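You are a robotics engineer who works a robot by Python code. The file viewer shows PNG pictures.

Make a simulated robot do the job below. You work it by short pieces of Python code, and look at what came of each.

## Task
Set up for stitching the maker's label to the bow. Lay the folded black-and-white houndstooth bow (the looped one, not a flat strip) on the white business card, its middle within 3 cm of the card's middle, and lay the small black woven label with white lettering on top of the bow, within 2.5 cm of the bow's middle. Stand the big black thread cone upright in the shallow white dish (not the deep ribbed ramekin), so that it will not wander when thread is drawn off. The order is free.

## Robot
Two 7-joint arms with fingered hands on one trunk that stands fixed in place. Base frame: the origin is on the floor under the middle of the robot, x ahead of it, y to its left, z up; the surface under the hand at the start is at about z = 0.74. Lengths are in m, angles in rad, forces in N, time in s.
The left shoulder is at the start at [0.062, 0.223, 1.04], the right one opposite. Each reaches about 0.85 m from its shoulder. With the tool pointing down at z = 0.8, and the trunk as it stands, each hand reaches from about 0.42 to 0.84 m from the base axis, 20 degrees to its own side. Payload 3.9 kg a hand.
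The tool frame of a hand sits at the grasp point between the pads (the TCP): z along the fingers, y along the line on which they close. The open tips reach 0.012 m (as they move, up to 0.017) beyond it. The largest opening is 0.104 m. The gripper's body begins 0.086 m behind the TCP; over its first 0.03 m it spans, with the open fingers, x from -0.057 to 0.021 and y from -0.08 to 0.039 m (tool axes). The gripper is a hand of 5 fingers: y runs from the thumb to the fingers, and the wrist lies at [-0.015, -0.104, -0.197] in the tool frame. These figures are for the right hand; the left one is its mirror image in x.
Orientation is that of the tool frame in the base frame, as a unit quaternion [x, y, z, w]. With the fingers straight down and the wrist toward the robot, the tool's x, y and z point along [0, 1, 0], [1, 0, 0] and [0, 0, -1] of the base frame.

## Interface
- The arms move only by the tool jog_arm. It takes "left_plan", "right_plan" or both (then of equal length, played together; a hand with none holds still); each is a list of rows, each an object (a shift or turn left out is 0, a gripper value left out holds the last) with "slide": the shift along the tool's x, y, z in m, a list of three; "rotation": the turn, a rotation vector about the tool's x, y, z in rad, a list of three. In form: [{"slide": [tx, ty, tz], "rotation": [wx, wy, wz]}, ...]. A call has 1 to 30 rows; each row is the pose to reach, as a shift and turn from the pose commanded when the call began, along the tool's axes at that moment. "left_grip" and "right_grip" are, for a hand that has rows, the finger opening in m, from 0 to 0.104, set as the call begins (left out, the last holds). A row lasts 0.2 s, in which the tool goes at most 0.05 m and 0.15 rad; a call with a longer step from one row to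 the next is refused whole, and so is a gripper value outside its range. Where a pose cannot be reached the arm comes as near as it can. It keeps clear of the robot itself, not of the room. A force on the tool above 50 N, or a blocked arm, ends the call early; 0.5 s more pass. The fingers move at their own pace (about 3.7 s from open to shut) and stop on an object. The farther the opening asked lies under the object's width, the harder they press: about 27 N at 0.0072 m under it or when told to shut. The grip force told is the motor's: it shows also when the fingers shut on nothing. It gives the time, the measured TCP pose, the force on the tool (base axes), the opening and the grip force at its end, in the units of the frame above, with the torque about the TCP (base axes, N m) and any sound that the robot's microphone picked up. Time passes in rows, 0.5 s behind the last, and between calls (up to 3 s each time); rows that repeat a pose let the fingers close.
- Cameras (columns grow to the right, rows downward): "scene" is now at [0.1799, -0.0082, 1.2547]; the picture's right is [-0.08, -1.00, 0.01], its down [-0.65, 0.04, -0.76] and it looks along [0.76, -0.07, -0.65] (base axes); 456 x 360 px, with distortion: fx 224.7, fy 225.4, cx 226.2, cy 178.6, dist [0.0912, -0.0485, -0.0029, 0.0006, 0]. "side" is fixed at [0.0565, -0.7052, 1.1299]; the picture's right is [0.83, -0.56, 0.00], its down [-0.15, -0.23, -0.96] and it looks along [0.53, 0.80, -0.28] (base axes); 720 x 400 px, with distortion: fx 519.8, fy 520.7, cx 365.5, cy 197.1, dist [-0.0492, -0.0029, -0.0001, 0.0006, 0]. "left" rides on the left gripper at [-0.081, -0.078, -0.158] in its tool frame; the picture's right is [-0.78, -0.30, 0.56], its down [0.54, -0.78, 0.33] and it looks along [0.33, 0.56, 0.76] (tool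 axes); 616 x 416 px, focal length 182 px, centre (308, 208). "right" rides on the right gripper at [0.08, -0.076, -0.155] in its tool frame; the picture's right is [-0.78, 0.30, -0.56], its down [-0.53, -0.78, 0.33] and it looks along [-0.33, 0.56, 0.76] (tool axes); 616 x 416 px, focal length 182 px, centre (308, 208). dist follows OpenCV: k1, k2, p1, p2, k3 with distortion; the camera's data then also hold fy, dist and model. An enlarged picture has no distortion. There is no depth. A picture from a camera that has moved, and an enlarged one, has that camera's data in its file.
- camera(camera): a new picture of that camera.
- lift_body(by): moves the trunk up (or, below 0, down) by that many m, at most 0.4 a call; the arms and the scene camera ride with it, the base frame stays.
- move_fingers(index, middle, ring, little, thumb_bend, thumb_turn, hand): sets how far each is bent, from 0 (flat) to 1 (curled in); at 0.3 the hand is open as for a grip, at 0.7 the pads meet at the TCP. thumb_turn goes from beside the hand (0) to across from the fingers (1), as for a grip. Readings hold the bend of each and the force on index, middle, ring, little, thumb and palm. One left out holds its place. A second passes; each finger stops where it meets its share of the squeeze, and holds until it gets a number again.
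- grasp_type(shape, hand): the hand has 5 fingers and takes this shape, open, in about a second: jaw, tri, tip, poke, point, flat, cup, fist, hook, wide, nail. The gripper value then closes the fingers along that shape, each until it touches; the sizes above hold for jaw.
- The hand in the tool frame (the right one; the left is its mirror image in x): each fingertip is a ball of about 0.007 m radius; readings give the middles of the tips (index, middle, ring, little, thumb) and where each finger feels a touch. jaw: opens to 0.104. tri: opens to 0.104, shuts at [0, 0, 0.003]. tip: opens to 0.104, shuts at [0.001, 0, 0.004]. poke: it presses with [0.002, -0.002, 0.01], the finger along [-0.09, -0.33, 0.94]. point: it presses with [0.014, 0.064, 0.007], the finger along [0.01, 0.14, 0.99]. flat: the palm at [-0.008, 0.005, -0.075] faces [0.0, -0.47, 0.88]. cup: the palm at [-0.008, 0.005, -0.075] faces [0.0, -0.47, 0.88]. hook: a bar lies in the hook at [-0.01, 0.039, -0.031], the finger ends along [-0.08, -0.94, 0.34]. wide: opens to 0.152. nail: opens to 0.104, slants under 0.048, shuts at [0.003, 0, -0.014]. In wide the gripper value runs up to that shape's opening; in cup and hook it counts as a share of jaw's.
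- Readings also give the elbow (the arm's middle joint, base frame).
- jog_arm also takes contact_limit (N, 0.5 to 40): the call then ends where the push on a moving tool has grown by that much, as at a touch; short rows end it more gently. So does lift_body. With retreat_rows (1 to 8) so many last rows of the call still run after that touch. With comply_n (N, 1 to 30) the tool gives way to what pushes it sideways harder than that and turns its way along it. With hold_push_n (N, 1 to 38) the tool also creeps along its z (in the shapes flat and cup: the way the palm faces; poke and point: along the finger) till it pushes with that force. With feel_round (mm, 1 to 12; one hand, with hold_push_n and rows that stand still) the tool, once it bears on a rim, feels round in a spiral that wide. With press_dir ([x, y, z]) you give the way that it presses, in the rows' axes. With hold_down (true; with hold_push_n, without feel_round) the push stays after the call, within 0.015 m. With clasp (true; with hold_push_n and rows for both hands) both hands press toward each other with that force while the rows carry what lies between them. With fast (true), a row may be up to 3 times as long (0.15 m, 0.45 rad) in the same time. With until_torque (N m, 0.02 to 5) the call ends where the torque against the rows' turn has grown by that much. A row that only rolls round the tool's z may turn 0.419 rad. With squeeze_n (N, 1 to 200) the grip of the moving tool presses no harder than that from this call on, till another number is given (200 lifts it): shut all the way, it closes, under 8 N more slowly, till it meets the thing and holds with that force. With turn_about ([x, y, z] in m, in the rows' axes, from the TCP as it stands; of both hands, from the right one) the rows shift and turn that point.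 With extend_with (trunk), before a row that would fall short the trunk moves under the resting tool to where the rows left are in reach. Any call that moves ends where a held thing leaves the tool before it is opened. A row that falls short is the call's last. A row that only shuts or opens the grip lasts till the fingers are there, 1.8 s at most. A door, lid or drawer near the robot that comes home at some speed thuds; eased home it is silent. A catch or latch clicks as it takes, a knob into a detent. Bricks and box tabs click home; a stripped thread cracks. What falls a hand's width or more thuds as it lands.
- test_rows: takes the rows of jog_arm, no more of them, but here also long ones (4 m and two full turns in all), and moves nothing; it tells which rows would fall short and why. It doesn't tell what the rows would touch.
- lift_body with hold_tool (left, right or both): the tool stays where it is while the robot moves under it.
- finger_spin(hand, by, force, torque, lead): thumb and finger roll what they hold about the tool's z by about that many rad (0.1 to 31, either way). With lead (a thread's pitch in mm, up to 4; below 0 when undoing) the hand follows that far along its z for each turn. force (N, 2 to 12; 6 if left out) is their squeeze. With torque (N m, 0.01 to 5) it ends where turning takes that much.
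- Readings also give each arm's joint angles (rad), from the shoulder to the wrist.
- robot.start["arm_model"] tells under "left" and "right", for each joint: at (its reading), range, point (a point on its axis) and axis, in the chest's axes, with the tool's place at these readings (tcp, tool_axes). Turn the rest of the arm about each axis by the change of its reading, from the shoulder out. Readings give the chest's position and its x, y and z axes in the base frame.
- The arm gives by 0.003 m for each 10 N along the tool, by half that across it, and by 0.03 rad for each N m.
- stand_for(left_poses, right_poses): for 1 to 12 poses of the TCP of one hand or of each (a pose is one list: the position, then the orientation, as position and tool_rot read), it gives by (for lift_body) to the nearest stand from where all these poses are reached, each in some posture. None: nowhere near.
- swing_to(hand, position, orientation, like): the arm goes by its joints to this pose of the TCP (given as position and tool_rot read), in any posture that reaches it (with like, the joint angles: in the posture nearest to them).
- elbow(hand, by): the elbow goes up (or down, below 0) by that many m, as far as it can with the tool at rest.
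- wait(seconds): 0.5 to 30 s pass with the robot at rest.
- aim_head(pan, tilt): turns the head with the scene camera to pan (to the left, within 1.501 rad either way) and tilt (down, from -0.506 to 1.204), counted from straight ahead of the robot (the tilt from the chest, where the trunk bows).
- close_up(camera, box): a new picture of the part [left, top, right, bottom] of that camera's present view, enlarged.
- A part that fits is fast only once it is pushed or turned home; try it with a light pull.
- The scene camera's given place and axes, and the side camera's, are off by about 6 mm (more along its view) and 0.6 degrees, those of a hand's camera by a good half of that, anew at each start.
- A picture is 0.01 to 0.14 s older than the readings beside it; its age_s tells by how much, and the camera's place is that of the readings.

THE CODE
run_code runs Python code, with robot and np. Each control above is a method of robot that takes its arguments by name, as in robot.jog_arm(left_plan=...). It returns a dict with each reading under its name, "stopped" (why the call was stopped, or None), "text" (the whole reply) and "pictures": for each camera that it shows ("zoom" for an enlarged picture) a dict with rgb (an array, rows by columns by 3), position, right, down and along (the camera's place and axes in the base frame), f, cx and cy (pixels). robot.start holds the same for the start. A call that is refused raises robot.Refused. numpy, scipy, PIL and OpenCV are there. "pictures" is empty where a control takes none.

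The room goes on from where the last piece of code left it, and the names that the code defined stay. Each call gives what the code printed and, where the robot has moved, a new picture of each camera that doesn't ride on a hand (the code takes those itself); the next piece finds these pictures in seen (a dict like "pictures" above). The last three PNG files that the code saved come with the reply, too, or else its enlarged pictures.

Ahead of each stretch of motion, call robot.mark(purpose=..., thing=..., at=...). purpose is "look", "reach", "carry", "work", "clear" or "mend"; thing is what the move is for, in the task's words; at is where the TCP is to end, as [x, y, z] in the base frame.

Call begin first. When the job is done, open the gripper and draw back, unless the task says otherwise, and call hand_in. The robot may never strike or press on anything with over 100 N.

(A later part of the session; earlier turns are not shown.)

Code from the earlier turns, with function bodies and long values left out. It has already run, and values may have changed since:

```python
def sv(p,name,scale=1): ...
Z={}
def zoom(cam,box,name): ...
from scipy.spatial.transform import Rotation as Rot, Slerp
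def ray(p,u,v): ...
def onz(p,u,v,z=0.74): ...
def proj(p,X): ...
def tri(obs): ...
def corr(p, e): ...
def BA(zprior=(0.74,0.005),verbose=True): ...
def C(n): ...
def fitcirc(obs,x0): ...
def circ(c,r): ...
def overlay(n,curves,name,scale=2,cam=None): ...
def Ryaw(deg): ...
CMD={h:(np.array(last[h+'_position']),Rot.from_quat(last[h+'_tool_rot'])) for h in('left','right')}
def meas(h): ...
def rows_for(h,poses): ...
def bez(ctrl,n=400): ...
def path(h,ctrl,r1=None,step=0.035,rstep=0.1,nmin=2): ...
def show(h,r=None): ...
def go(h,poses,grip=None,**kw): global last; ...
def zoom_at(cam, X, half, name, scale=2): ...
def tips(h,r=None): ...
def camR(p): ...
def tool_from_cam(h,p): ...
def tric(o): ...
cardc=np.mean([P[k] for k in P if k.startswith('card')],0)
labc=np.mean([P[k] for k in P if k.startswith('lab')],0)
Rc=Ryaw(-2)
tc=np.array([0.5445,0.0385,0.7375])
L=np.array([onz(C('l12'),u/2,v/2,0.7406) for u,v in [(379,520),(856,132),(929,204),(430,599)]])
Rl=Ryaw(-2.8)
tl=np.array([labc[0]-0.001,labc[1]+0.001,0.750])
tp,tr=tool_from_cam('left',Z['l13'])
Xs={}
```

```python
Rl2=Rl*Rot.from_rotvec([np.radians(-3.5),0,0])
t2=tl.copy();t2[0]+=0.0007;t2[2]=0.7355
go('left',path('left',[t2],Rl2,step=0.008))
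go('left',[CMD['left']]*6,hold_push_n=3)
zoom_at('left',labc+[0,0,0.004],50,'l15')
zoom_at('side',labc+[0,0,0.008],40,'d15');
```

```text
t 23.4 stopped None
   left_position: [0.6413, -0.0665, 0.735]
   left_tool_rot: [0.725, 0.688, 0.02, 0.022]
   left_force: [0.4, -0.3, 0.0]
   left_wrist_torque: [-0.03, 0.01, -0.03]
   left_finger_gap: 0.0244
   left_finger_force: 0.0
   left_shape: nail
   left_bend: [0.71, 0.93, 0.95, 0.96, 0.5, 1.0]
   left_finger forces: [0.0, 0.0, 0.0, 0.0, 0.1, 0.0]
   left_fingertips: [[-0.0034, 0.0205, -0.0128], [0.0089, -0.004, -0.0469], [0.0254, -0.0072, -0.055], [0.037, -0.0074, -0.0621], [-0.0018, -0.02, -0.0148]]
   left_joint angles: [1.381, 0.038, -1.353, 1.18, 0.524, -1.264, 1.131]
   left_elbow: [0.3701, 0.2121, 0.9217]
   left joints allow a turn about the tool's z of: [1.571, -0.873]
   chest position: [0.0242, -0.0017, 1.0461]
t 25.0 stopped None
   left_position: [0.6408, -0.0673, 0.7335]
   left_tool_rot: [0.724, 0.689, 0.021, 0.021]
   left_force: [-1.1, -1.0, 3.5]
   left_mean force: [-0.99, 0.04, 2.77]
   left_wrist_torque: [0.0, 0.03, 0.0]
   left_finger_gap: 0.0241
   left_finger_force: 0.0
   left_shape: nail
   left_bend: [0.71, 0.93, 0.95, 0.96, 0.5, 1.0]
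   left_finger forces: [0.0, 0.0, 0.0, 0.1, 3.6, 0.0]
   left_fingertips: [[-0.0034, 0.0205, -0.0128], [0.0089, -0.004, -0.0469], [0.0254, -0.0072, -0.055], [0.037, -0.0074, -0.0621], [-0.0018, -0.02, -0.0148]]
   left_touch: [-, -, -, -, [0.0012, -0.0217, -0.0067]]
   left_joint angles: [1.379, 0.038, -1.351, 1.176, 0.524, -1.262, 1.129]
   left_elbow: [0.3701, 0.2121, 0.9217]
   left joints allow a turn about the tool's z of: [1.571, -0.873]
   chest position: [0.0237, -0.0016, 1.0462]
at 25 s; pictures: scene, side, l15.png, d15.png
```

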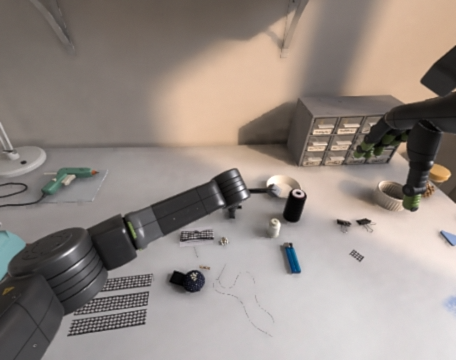

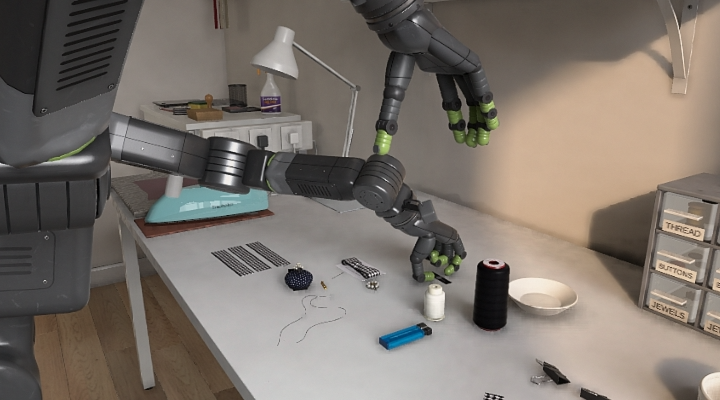

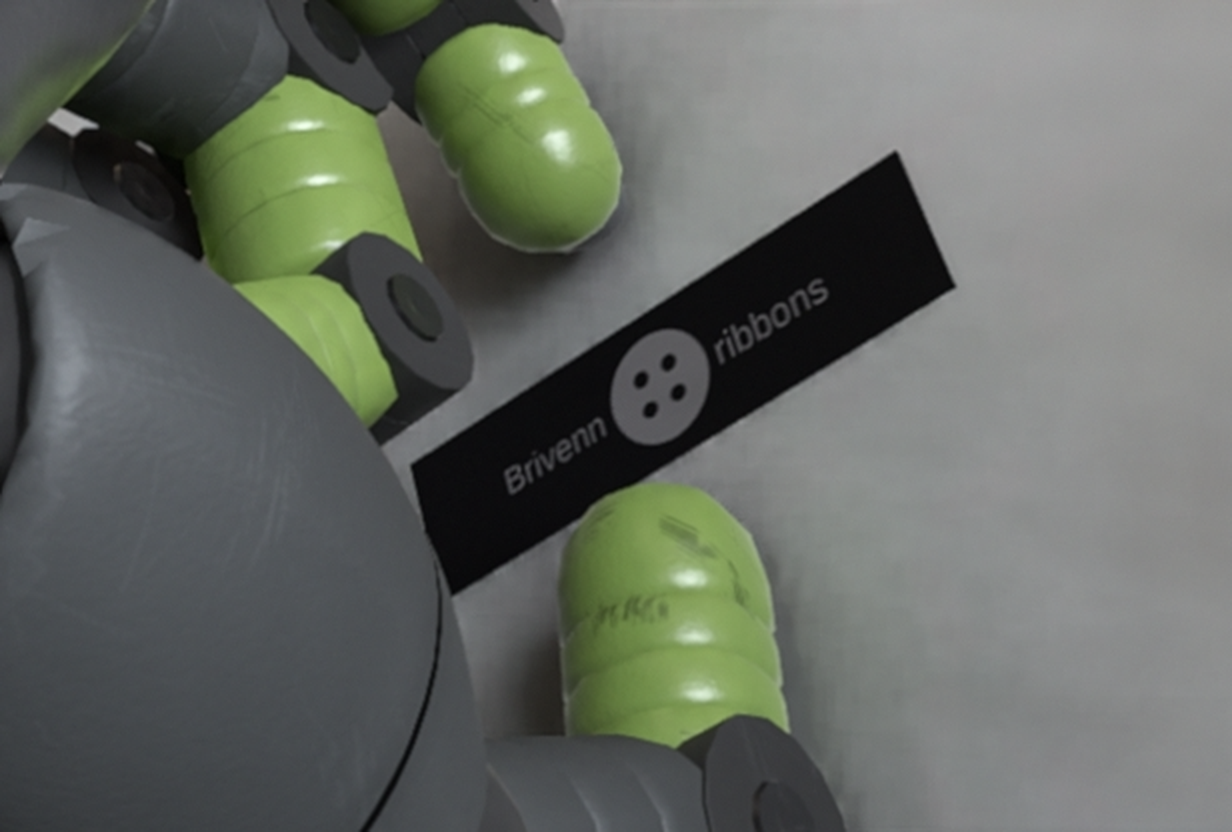

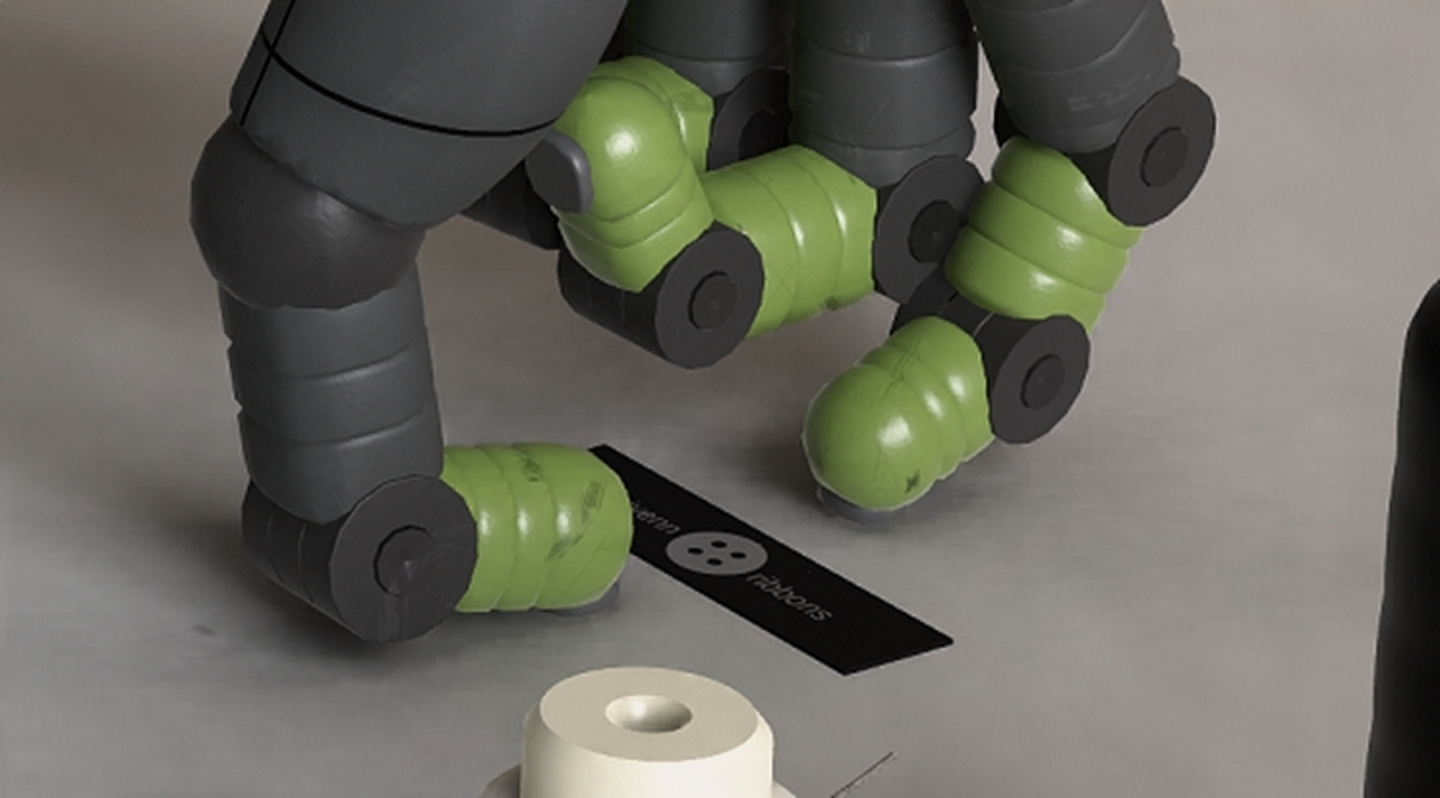

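```python
Rl3=Rl*Rot.from_rotvec([np.radians(-1.7),0,0])
p0=CMD['left'][0].copy()
go('left',[(p0,Rl3)]*4,hold_push_n=4.5)
go('left',[CMD['left']]*2,grip=0.0,squeeze_n=5,hold_push_n=4.5)
zoom_at('left',labc+[0,0,0.004],50,'l16')
zoom_at('side',labc+[0,0,0.008],40,'d16');
```

```text
t 26.1 stopped None
   left_position: [0.6412, -0.067, 0.7332]
   left_tool_rot: [0.725, 0.689, 0.01, 0.011]
   left_force: [-1.1, 0.5, 4.2]
   left_mean force: [-0.91, 0.44, 3.99]
   left_wrist_torque: [0.0, 0.09, -0.01]
   left_finger_gap: 0.0238
   left_finger_force: 0.1
   left_shape: nail
   left_bend: [0.71, 0.93, 0.95, 0.96, 0.5, 1.0]
   left_finger forces: [0.2, 0.0, 0.0, 0.0, 3.8, 0.0]
   left_fingertips: [[-0.0034, 0.0205, -0.0128], [0.0089, -0.004, -0.0469], [0.0254, -0.0072, -0.055], [0.037, -0.0074, -0.0621], [-0.0031, -0.0198, -0.0155]]
   left_touch: [-, -, -, -, [-0.0005, -0.0214, -0.0069]]
   left_joint angles: [1.384, 0.028, -1.342, 1.148, 0.553, -1.265, 1.101]
   left_elbow: [0.37, 0.2135, 0.9248]
   left joints allow a turn about the tool's z of: [1.571, -0.873]
   chest position: [0.0238, -0.0034, 1.0458]
t 28.5 stopped None
   left_position: [0.6409, -0.0655, 0.7331]
   left_tool_rot: [0.724, 0.689, 0.01, 0.013]
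   left_force: [1.1, 0.9, 4.5]
   left_mean force: [0.28, 0.51, 4.03]
   left_wrist_torque: [-0.07, 0.03, 0.02]
   left_finger_gap: 0.0
   left_finger_force: 5.4
   left_shape: nail
   left_bend: [0.77, 0.97, 0.99, 1.0, 0.5, 1.0]
   left_finger forces: [2.8, 0.0, 0.0, 0.1, 1.0, 0.0]
   left_fingertips: [[-0.0043, 0.0023, -0.014], [0.0087, -0.0042, -0.0531], [0.0254, -0.0073, -0.0608], [0.0361, -0.0082, -0.067], [-0.0028, -0.009, -0.0149]]
   left_touch: [[-0.0079, 0.0062, -0.0069], -, -, -, [-0.0035, -0.0091, -0.0081]]
   left_joint angles: [1.382, 0.028, -1.342, 1.147, 0.55, -1.264, 1.103]
   left_elbow: [0.3687, 0.214, 0.9251]
   left joints allow a turn about the tool's z of: [1.571, -0.873]
   chest position: [0.0239, -0.0034, 1.0458]
at 28 s; pictures: scene, side, l16.png, d16.png
```

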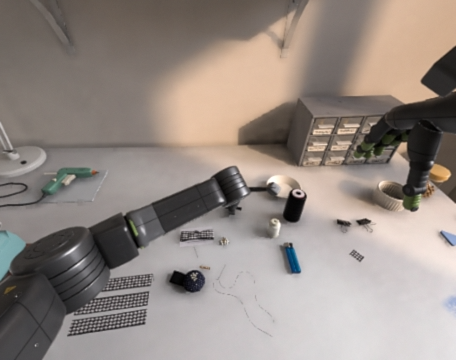

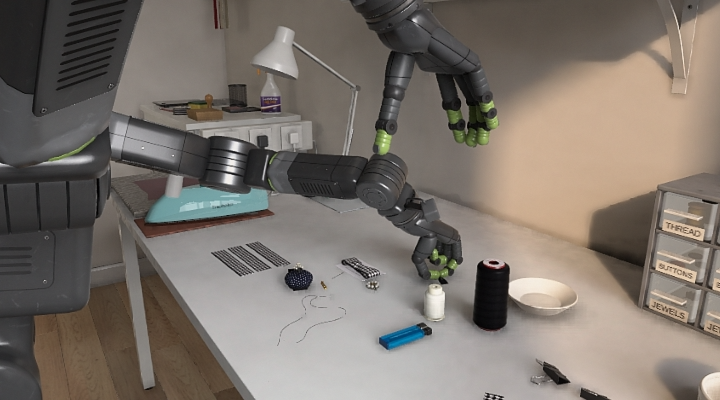

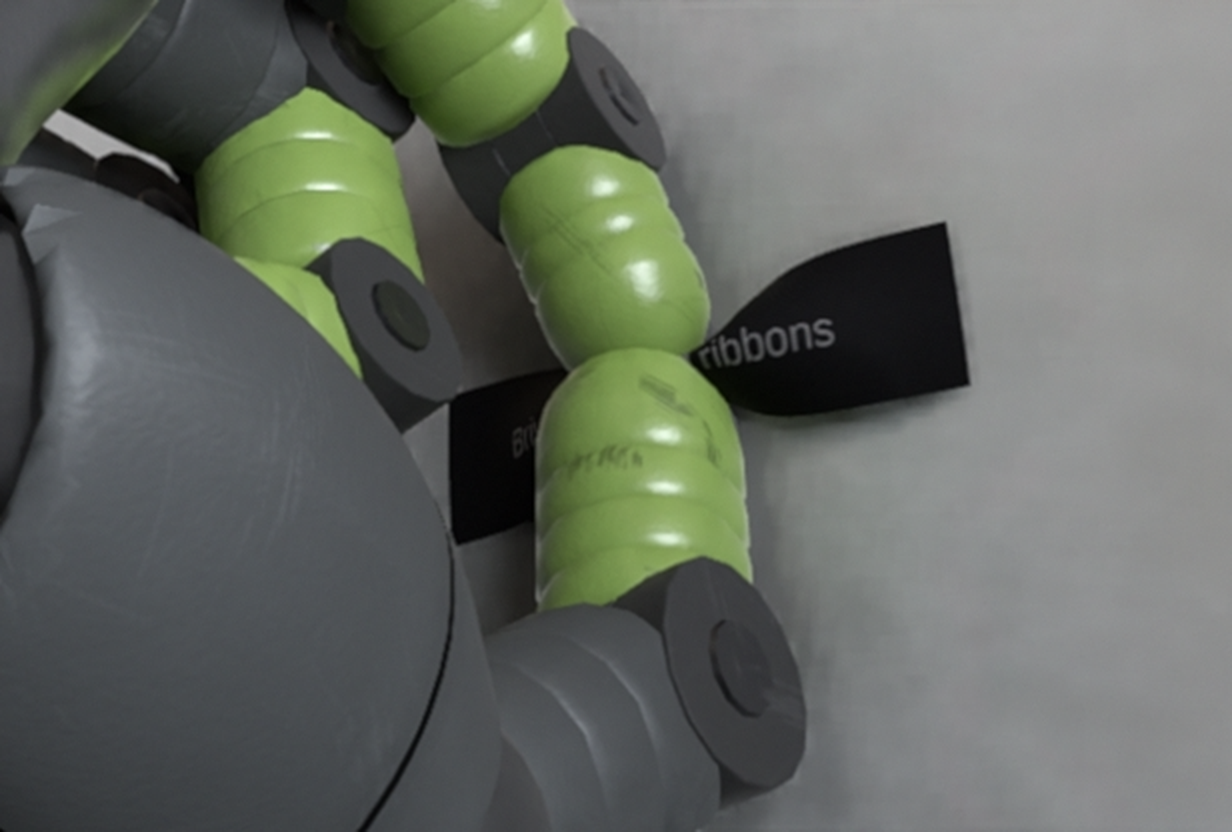

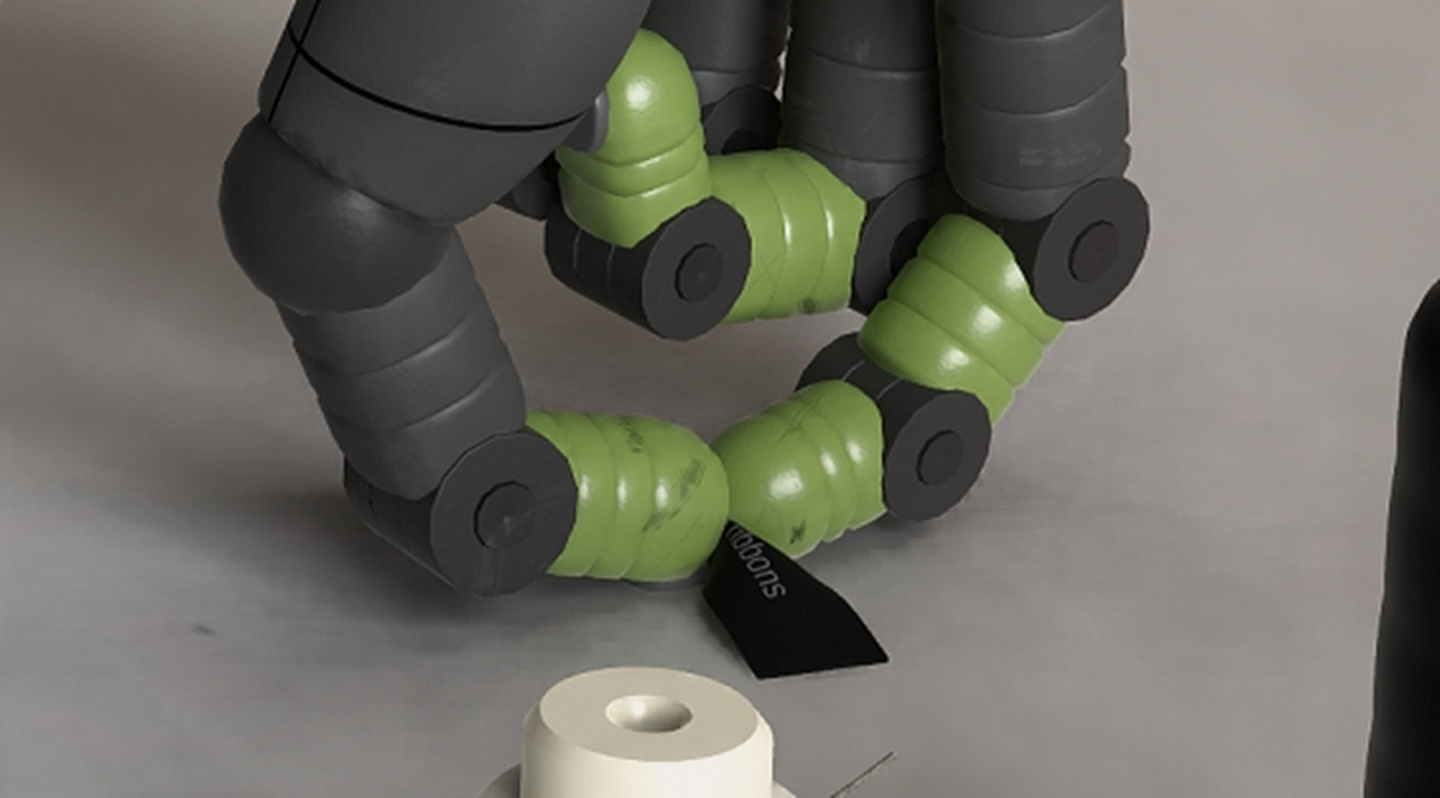

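```python
for nm,o in {'seamN':[('s14',452/2,420/2),('r14',620/2,485/2),('d14',592/2,496/2)],'seamTop':[('s14',450/2,365/2),('r14',648/2,424/2),('d14',648/2,405/2)],
  'cNL':[('s14',260/2,514/2),('r14',239/2,410/2),('d14',230/2,442/2)],'cFL':[('s14',268/2,303/2),('r14',521/2,207/2),('d14',660/2,319/2)],'cFR':[('s14',640/2,268/2),('r14',1059/2,505/2),('d14',1160/2,580/2)],'cNR':[('s14',660/2,474/2),('r14',841/2,713/2),('d14',717/2,723/2)],
  'RF':[('s14',660/2,310/2),('r14',1010/2,563/2),('d14',1025/2,535/2)],'RN':[('s14',668/2,408/2),('r14',903/2,665/2),('d14',815/2,610/2)],'LF':[('s14',274/2,335/2),('r14',460/2,245/2),('d14',575/2,295/2)],'LN':[('s14',265/2,432/2),('r14',315/2,338/2),('d14',358/2,348/2)]}.items():
    X,r_=tric(o);Xs[nm]=X;print(nm,X,r_)
print([onz(C('l16'),u/2,v/2,0.7406) for u,v in [(450,396),(946,222),(970,384),(456,544)]])
robot.mark(purpose='carry',thing='woven label',at=[0.545,0.04,0.75])
p0=CMD['left'][0].copy()
go('left',[(p0+[0,0,dz],Rl3) for dz in (0.004,0.011,0.019,0.027,0.035,0.041)])
zoom_at('left',labc+[0,0,0.04],55,'l17')
zoom_at('side',labc+[0,0,0.035],45,'d17');
```

```text
seamN [0.5352 0.041  0.7449] [0.0003 0.0003 0.0002]
seamTop [0.543  0.0414 0.7533] [0.0003 0.0006 0.0008]
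cNL [0.5166 0.0815 0.7409] [0.0001 0.0001 0.    ]
cFL [0.5715 0.0842 0.7412] [0.0001 0.0001 0.0001]
cFR [ 0.5758 -0.0009  0.7414] [0.0001 0.0002 0.0001]
cNR [ 0.5209 -0.0037  0.741 ] [0.0001 0.0002 0.0001]
RF [ 0.5557 -0.006   0.7524] [0.0009 0.0013 0.0006]
RN [ 0.5302 -0.0069  0.7513] [0.0009 0.0012 0.0005]
LF [0.5575 0.0806 0.748 ] [0.0003 0.0008 0.0008]
LN [0.5311 0.0804 0.7484] [0.0008 0.001  0.0003]
[array([ 0.6539, -0.0471,  0.7406]), array([ 0.6397, -0.0959,  0.7406]), array([ 0.6267, -0.0919,  0.7406]), array([ 0.6408, -0.0433,  0.7406])]
t 30.1 stopped None
   left_position: [0.6407, -0.0651, 0.7725]
   left_tool_rot: [0.725, 0.688, 0.01, 0.011]
   left_force: [-0.1, 0.1, 0.0]
   left_wrist_torque: [0.03, -0.04, 0.03]
   left_finger_gap: 0.0
   left_finger_force: 5.3
   left_shape: nail
   left_bend: [0.77, 0.99, 1.0, 1.0, 0.5, 1.0]
   left_finger forces: [0.1, 0.0, 0.0, 0.0, 0.0, 0.0]
   left_fingertips: [[-0.0043, 0.0023, -0.014], [0.0087, -0.0025, -0.0565], [0.0252, -0.0044, -0.0641], [0.0366, -0.006, -0.069], [-0.0028, -0.009, -0.0149]]
   left_joint angles: [1.433, 0.037, -1.299, 1.199, 0.586, -1.342, 1.08]
   left_elbow: [0.3765, 0.216, 0.9415]
   left joints allow a turn about the tool's z of: [1.571, -0.873]
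   chest position: [0.0244, -0.0019, 1.0465]
at 30 s; pictures: scene, side, l17.png, d17.png
```

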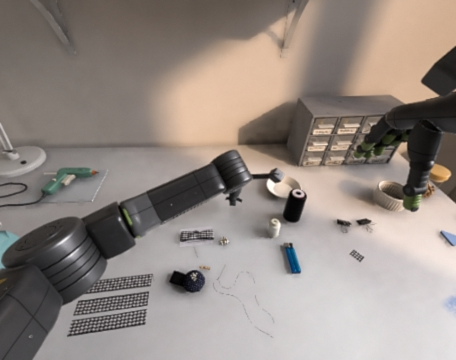

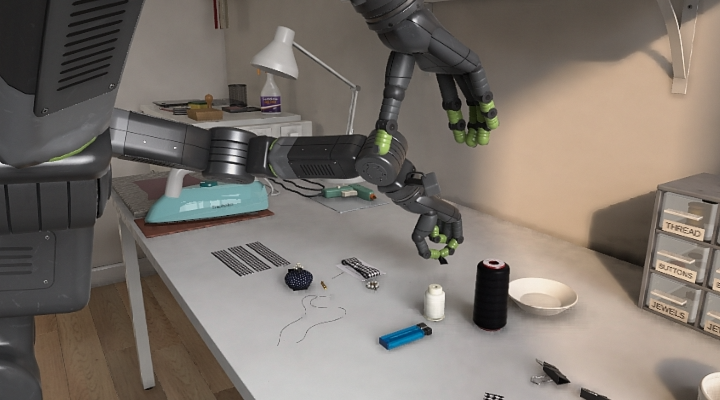

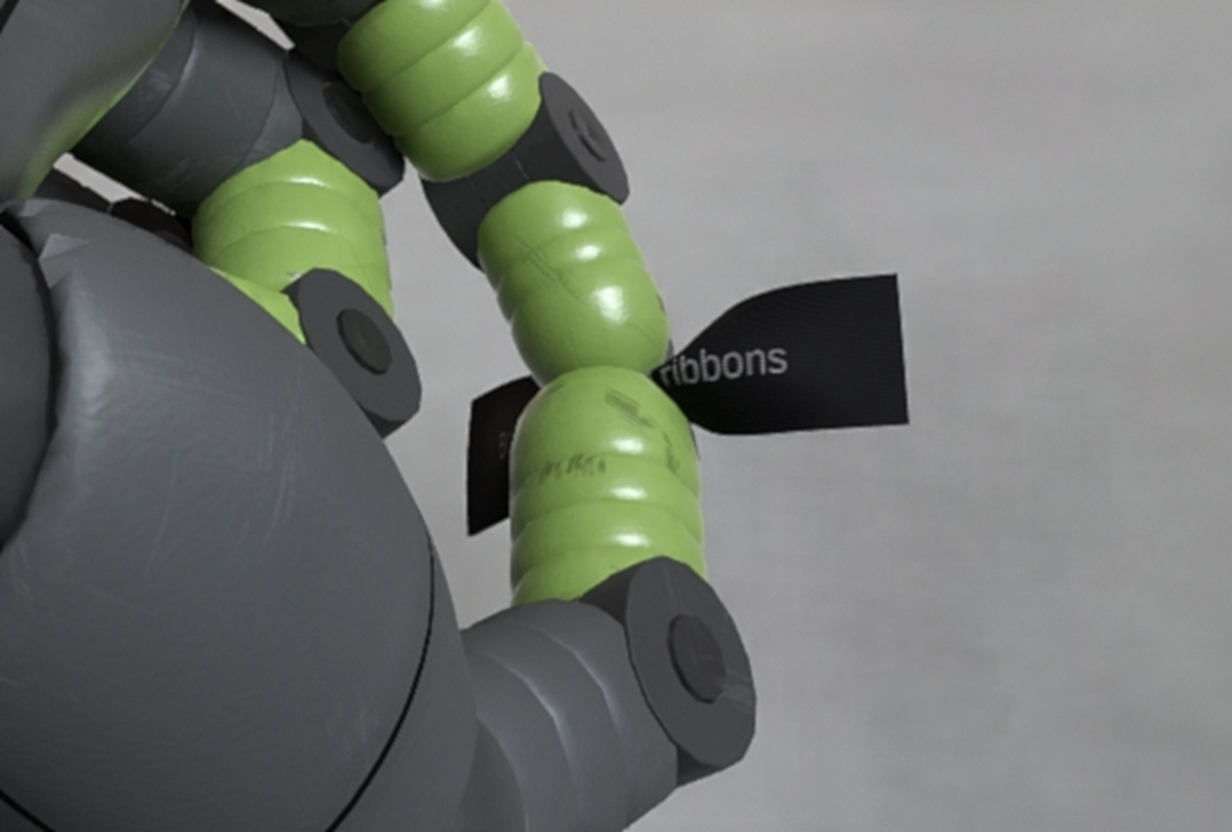

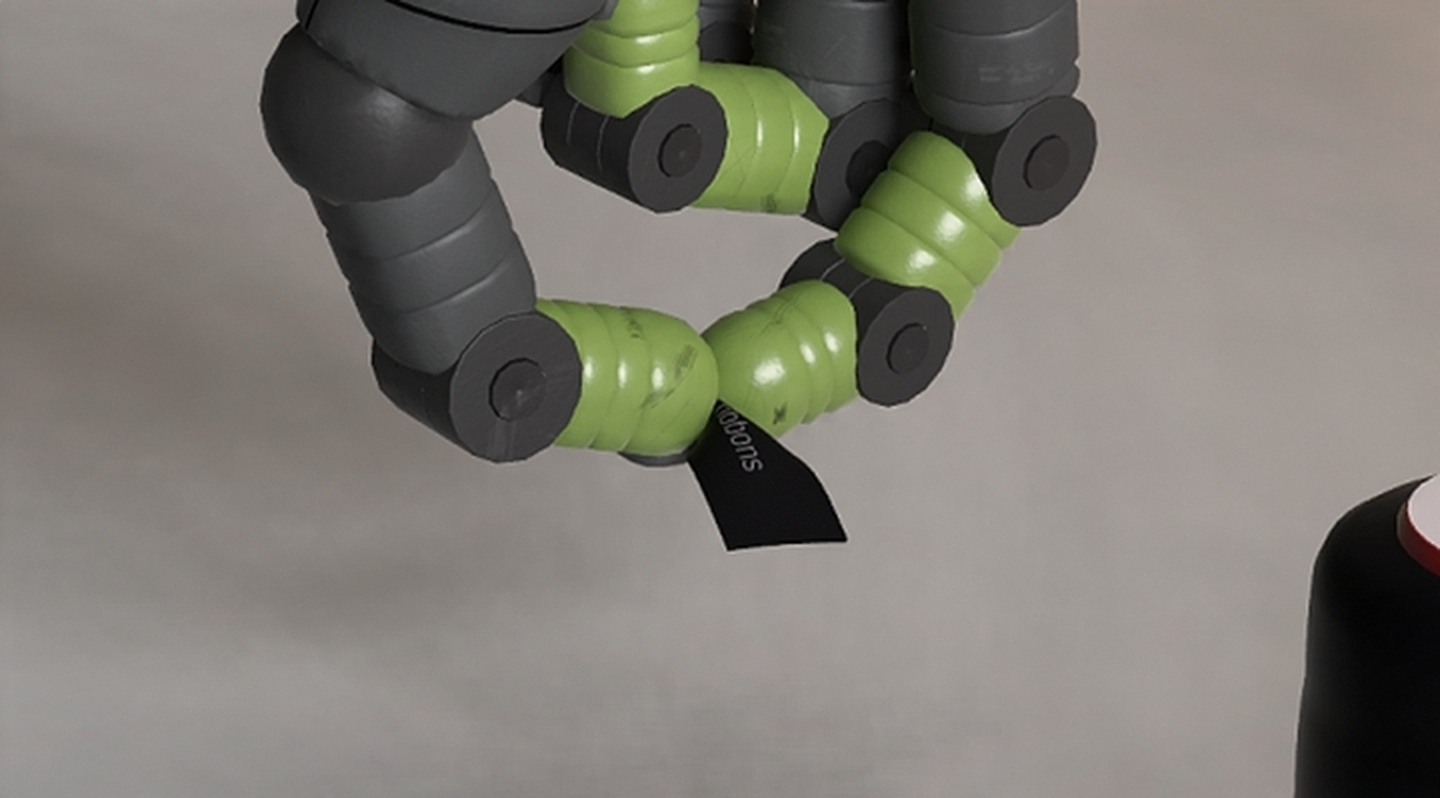

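```python
tp,tr=tool_from_cam('left',Z['l17'])
for nm,o in {'FR':[('l17',896/2,274/2),('d17',847/2,541/2)],'NR':[('l17',909/2,423/2),('d17',728/2,550/2)]}.items():
    X,r_=tric(o);print(nm,X,r_,tr.inv().apply(X-tp))
Rp=Ryaw(9)*Rot.from_rotvec([np.radians(-1.0),0,0])
tq=np.array([0.5445,0.0415,0.758])
go('left',path('left',[[0.60,-0.02,0.785],[tq[0],tq[1],0.79],tq],Rp,step=0.022))
zoom_at('left',[0.544,0.038,0.755],65,'l18')
zoom_at('side',[0.544,0.038,0.758],42,'d18');
```

```text
FR [ 0.637  -0.0934  0.7772] [0.0002 0.0002] [-0.0283 -0.0023 -0.0051]
NR [ 0.6243 -0.0887  0.7775] [0.0002 0.0002] [-0.0243 -0.0152 -0.0059]
t 32.7 stopped None
   left_position: [0.5451, 0.0415, 0.7547]
   left_tool_rot: [0.649, 0.761, 0.006, 0.005]
   left_force: [-0.2, -0.2, 0.7]
   left_wrist_torque: [0.01, -0.01, -0.04]
   left_finger_gap: 0.0
   left_finger_force: 4.9
   left_shape: nail
   left_bend: [0.77, 0.99, 1.0, 1.0, 0.5, 1.0]
   left_finger forces: [0.0, 0.0, 0.0, 0.0, 0.0, 0.1]
   left_fingertips: [[-0.0043, 0.0023, -0.014], [0.0087, -0.0025, -0.0565], [0.0252, -0.0044, -0.0641], [0.0366, -0.006, -0.069], [-0.0028, -0.009, -0.0149]]
   left_joint angles: [1.306, 0.377, -1.311, 1.792, 0.517, -1.648, 1.401]
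   left_elbow: [0.3445, 0.3268, 0.9081]
   left joints allow a turn about the tool's z of: [3.84, -1.92]
   chest position: [0.0236, -0.0004, 1.0461]
at 33 s; pictures: scene, side, l18.png, d18.png
```

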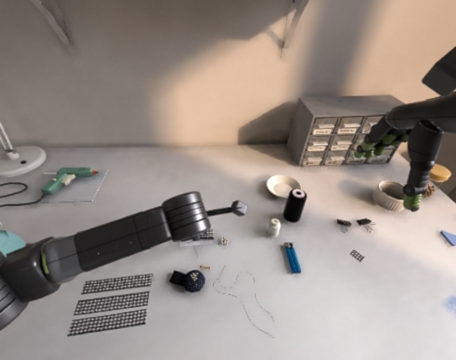

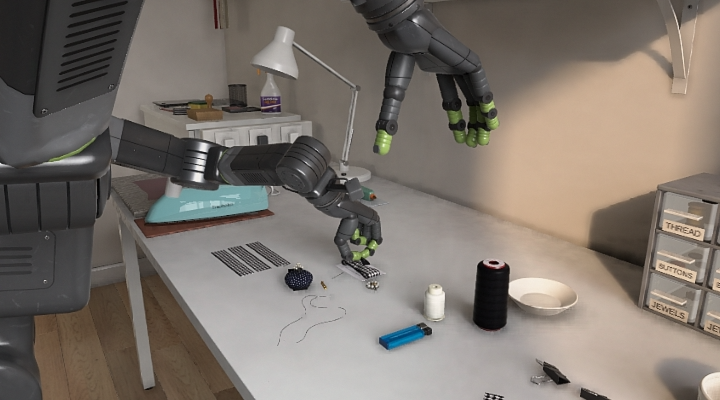

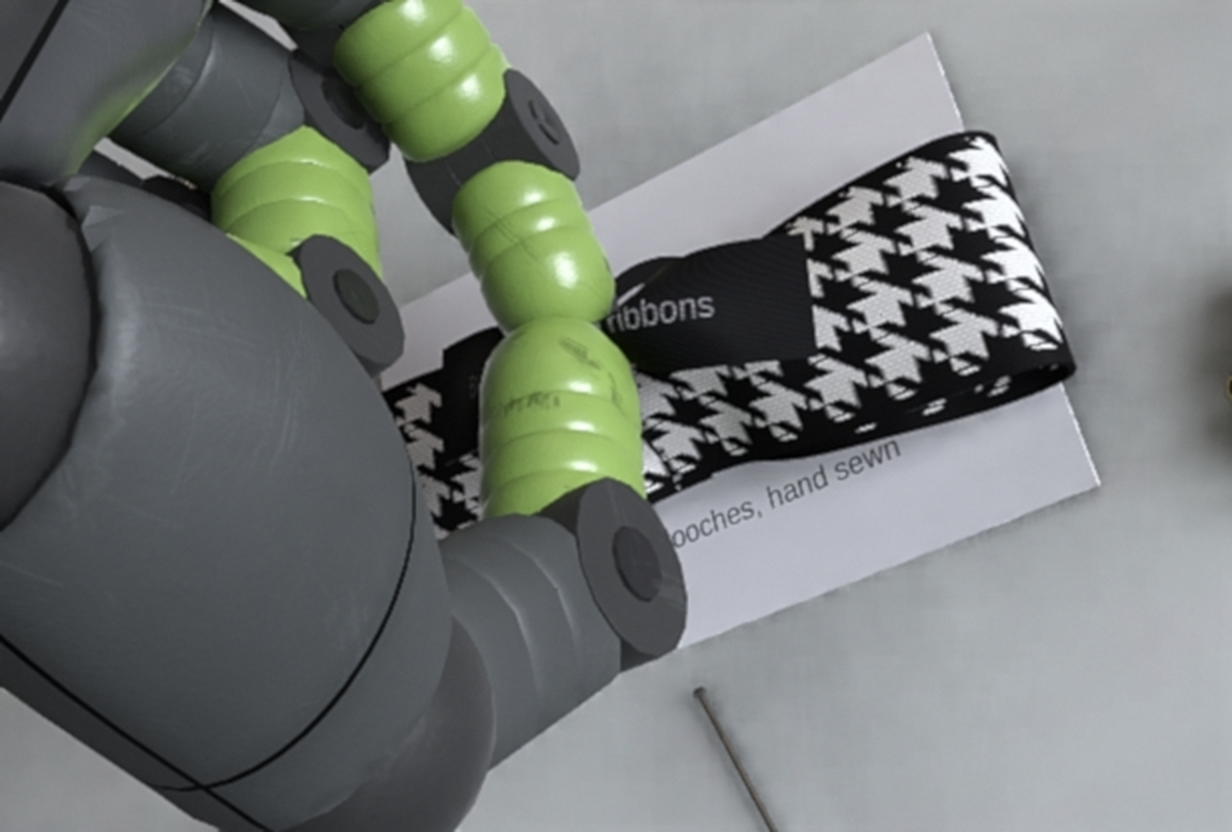

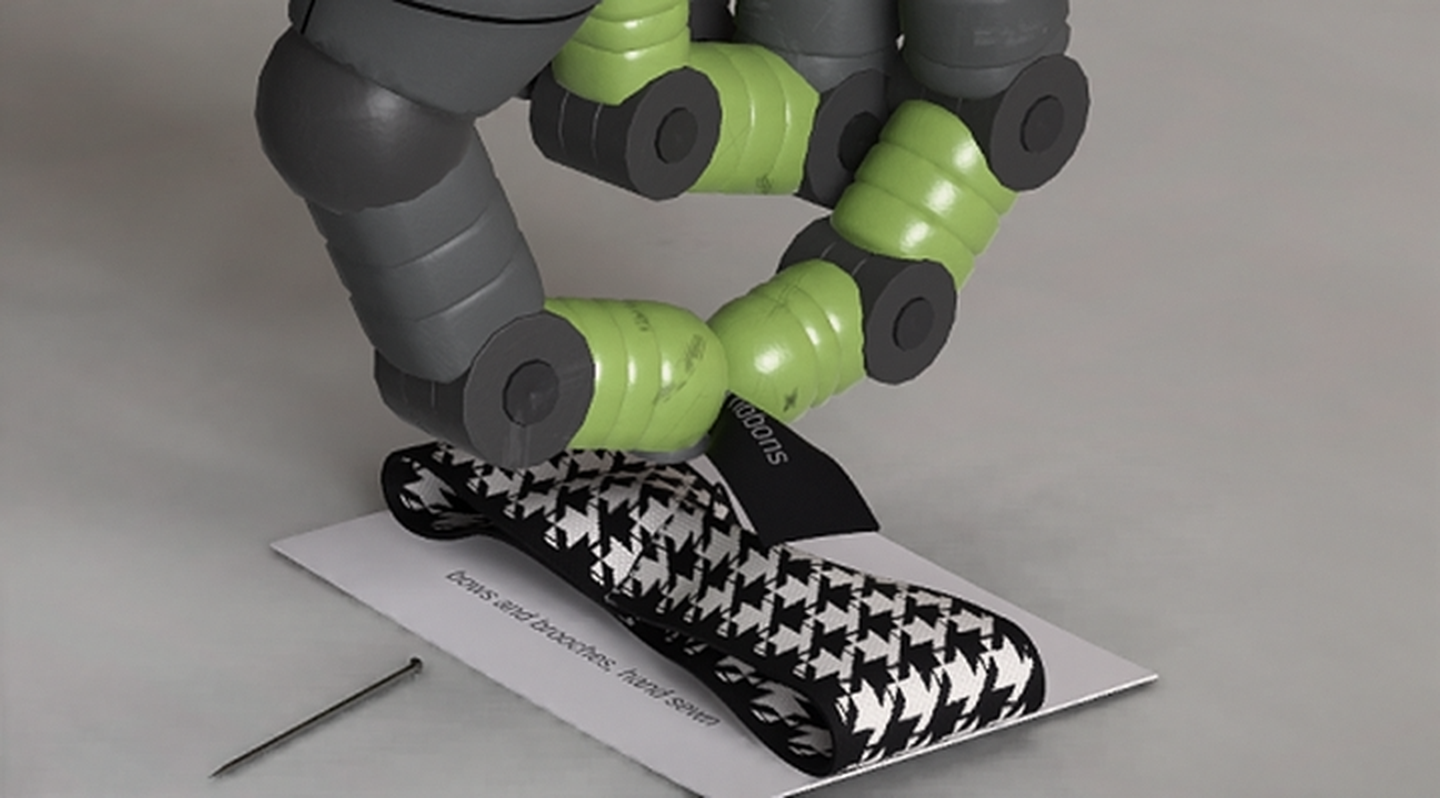

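```python
tp,tr=tool_from_cam('left',Z['l18']);print(tp)
for nm,o in {'FR':[('l18',805/2,234/2),('d18',880/2,530/2)],'NR':[('l18',816/2,358/2),('d18',764/2,545/2)],'pinch':[('l18',556/2,322/2),('d18',720/2,365/2)],'cFR':[('l18',929/2,31/2),('d18',1158/2,677/2)],'pin':[('l18',700/2,692/2),('d18',416/2,665/2)],'RF':[('l18',992/2,136/2),('d18',1030/2,630/2)],'RN':[('l18',1072/2,355/2),('d18',830/2,705/2)]}.items():
    X,r_=tric(o);print(nm,X,r_,tr.inv().apply(X-tp))
print([onz(C('l18'),u/2,v/2,0.759) for u,v in [(443,350),(440,455)]])
```

```text
[0.5472 0.0396 0.7541]
FR [0.5489 0.011  0.7599] [0.0003 0.0003] [-0.0285 -0.0026 -0.0059]
NR [0.5357 0.0128 0.7607] [0.0003 0.0003] [-0.0246 -0.0154 -0.0069]
pinch [0.5456 0.0359 0.7706] [0.0005 0.0005] [-0.0033 -0.0018 -0.0165]
cFR [ 0.575  -0.0026  0.7421] [0.0004 0.0004] [-0.0461  0.0206  0.0123]
pin [0.5126 0.0438 0.7414] [0.0005 0.0005] [ 0.0096 -0.0337  0.0121]
RF [ 0.5533 -0.0094  0.7551] [0.0001 0.0001] [-0.0494 -0.0016 -0.0011]
RN [ 0.5294 -0.0093  0.7528] [0.0007 0.0007] [-0.0455 -0.0252  0.0008]
[array([0.5544, 0.0589, 0.759 ]), array([0.5423, 0.0612, 0.759 ])]
at 33 s; pictures: none, as the robot has not moved
```

```python
Rp2=Ryaw(11)*Rot.from_rotvec([np.radians(-1.0),0,0])
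tq2=CMD['left'][0]+[-0.0022,0.0005,-0.0055]
go('left',path('left',[tq2],Rp2,nmin=3))
robot.mark(purpose='clear',thing='woven label',at=[0.543,0.042,0.749])
go('left',[CMD['left']],grip=0.026)
zoom_at('left',[0.544,0.038,0.755],65,'l19')
zoom_at('side',[0.544,0.038,0.758],42,'d19');
```

```text
t 33.6 stopped None
   left_position: [0.543, 0.0409, 0.75]
   left_tool_rot: [0.638, 0.77, 0.007, 0.005]
   left_force: [-0.5, -0.1, 0.1]
   left_wrist_torque: [-0.03, 0.0, 0.01]
   left_finger_gap: 0.0
   left_finger_force: 4.8
   left_shape: nail
   left_bend: [0.77, 0.99, 1.0, 1.0, 0.5, 1.0]
   left_finger forces: [0.0, 0.1, 0.0, 0.0, 0.1, 0.0]
   left_fingertips: [[-0.0043, 0.0023, -0.014], [0.0087, -0.0025, -0.0565], [0.0252, -0.0044, -0.0641], [0.0366, -0.006, -0.069], [-0.0028, -0.009, -0.0149]]
   left_joint angles: [1.295, 0.37, -1.314, 1.791, 0.503, -1.669, 1.429]
   left_elbow: [0.3433, 0.3208, 0.9069]
   left joints allow a turn about the tool's z of: [3.84, -1.745]
   chest position: [0.0235, -0.0003, 1.0461]
t 34.9 stopped None
   left_position: [0.5431, 0.0408, 0.7499]
   left_tool_rot: [0.638, 0.77, 0.007, 0.004]
   left_force: [1.1, -0.1, 0.6]
   left_mean force: [0.04, -0.22, -0.12]
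   left_wrist_torque: [0.02, 0.0, 0.0]
   left_finger_gap: 0.026
   left_finger_force: 0.0
   left_shape: nail
   left_bend: [0.71, 0.93, 0.96, 0.96, 0.5, 1.0]
   left_finger forces: [0.1, 0.0, 0.0, 0.0, 0.0, 0.0]
   left_fingertips: [[-0.0022, 0.0201, -0.0138], [0.0098, -0.0039, -0.0464], [0.0253, -0.0068, -0.0562], [0.0374, -0.0078, -0.0625], [-0.0032, -0.021, -0.0152]]
   left_joint angles: [1.295, 0.37, -1.314, 1.791, 0.503, -1.667, 1.429]
   left_elbow: [0.3433, 0.3208, 0.9069]
   left joints allow a turn about the tool's z of: [3.84, -1.745]
   chest position: [0.0235, -0.0004, 1.0461]
at 35 s; pictures: scene, side, l19.png, d19.png
```

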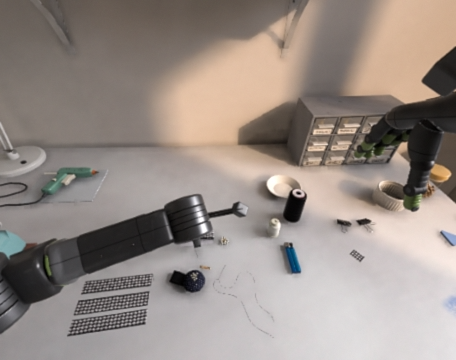

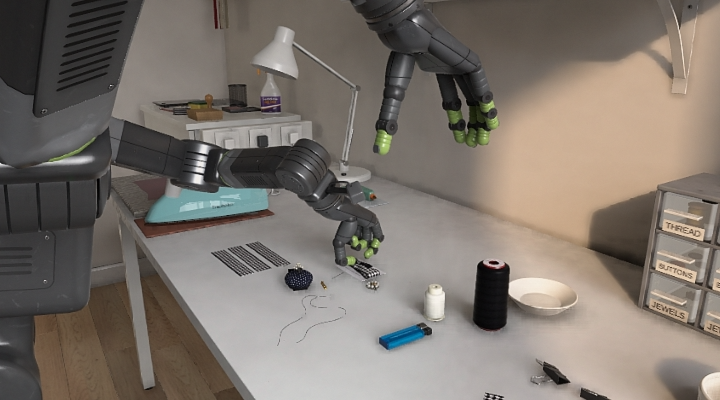

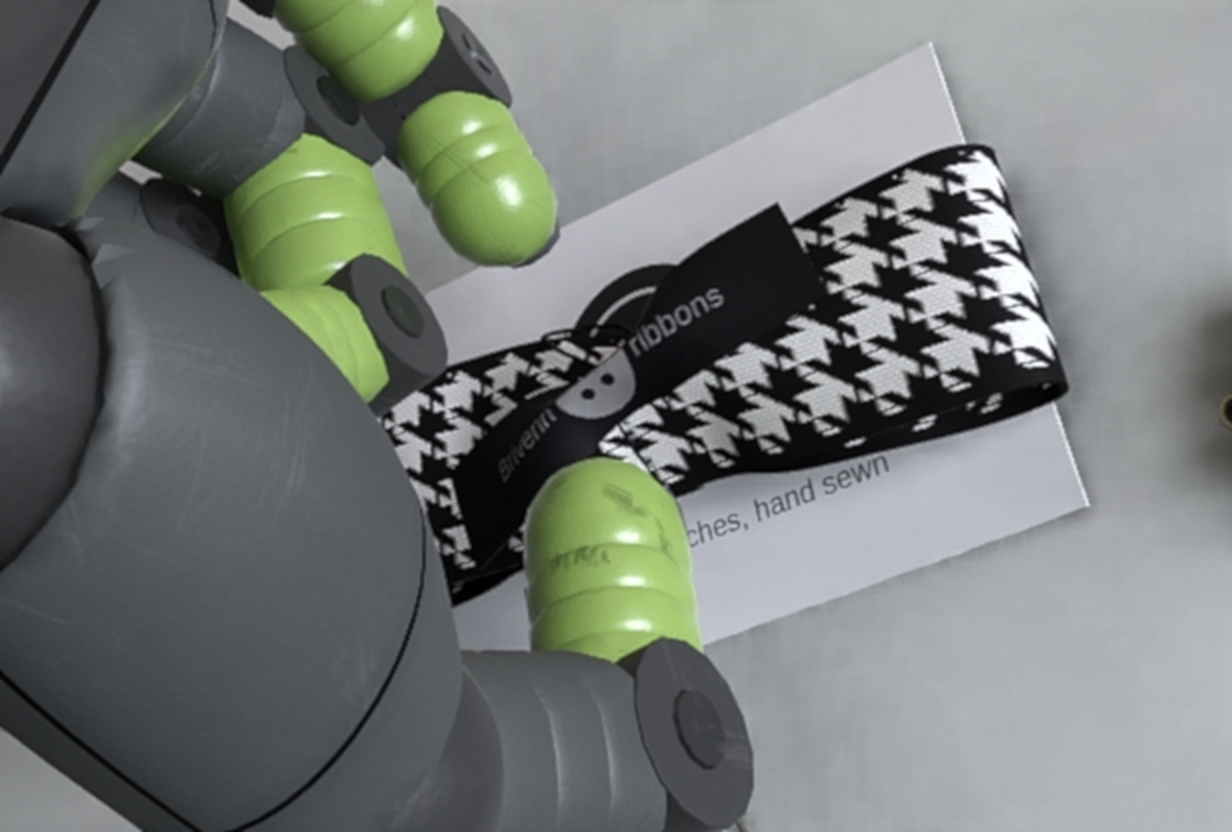

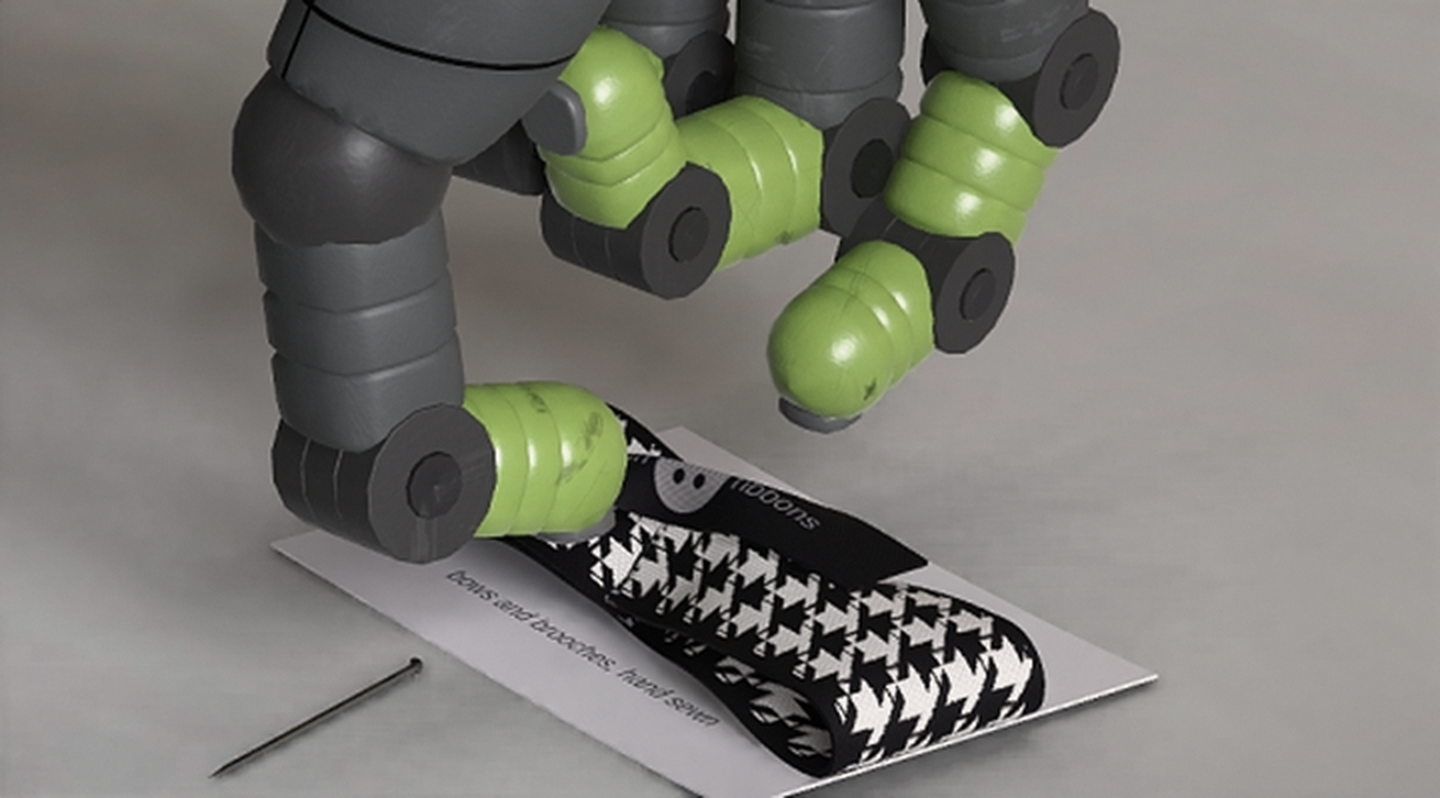

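```python
robot.mark(purpose='clear',thing='woven label',at=[0.51,0.17,0.92])
p0=CMD['left'][0].copy()
go('left',[(p0+[0,0,dz],Rp2) for dz in (0.006,0.017,0.03)])
go('left',path('left',[[0.535,0.06,0.87],[0.51,0.17,0.92]],Ryaw(5),step=0.04),grip=0.104)
zoom_at('scene',[0.544,0.038,0.75],38,'s20')
zoom_at('side',[0.544,0.038,0.75],40,'d20')
zoom_at('right',[0.544,0.038,0.75],50,'r20');
```

```text
t 36.0 stopped None
   left_position: [0.5413, 0.0394, 0.7807]
   left_tool_rot: [0.638, 0.77, 0.007, 0.003]
   left_force: [0.9, 0.0, 0.0]
   left_wrist_torque: [0.04, 0.02, -0.01]
   left_finger_gap: 0.026
   left_finger_force: 0.0
   left_shape: nail
   left_bend: [0.71, 0.93, 0.95, 0.96, 0.5, 1.0]
   left_finger forces: [0.0, 0.1, 0.1, 0.0, 0.0, 0.0]
   left_fingertips: [[-0.0022, 0.0201, -0.0138], [0.0098, -0.0039, -0.0464], [0.0251, -0.0067, -0.0546], [0.0374, -0.0078, -0.0625], [-0.0032, -0.021, -0.0152]]
   left_joint angles: [1.333, 0.363, -1.272, 1.819, 0.545, -1.73, 1.412]
   left_elbow: [0.349, 0.3233, 0.9163]
   left joints allow a turn about the tool's z of: [3.84, -1.745]
   chest position: [0.0235, -0.0005, 1.0461]
t 38.0 stopped None
   left_position: [0.5103, 0.1711, 0.9184]
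   left_tool_rot: [0.675, 0.738, 0.001, 0.001]
   left_force: [-0.7, 0.0, -0.4]
   left_wrist_torque: [0.04, 0.01, 0.03]
   left_finger_gap: 0.0923
   left_finger_force: 0.1
   left_shape: nail
   left_bend: [0.32, 0.93, 0.95, 0.96, 0.33, 0.97]
   left_finger forces: [0.0, 0.1, 0.0, 0.0, 0.1, 0.0]
   left_fingertips: [[-0.0003, 0.0581, 0.0016], [0.0098, -0.0039, -0.0464], [0.0251, -0.0067, -0.0546], [0.0374, -0.0078, -0.0625], [0.0001, -0.0588, 0.0021]]
   left_joint angles: [1.494, 0.749, -0.986, 2.089, 0.946, -1.812, 1.148]
   left_elbow: [0.3071, 0.4352, 0.9891]
   left joints allow a turn about the tool's z of: [3.84, -2.269]
   chest position: [0.0236, -0.0005, 1.0452]
at 42 s; pictures: scene, side, s20.png, d20.png, r20.png
```

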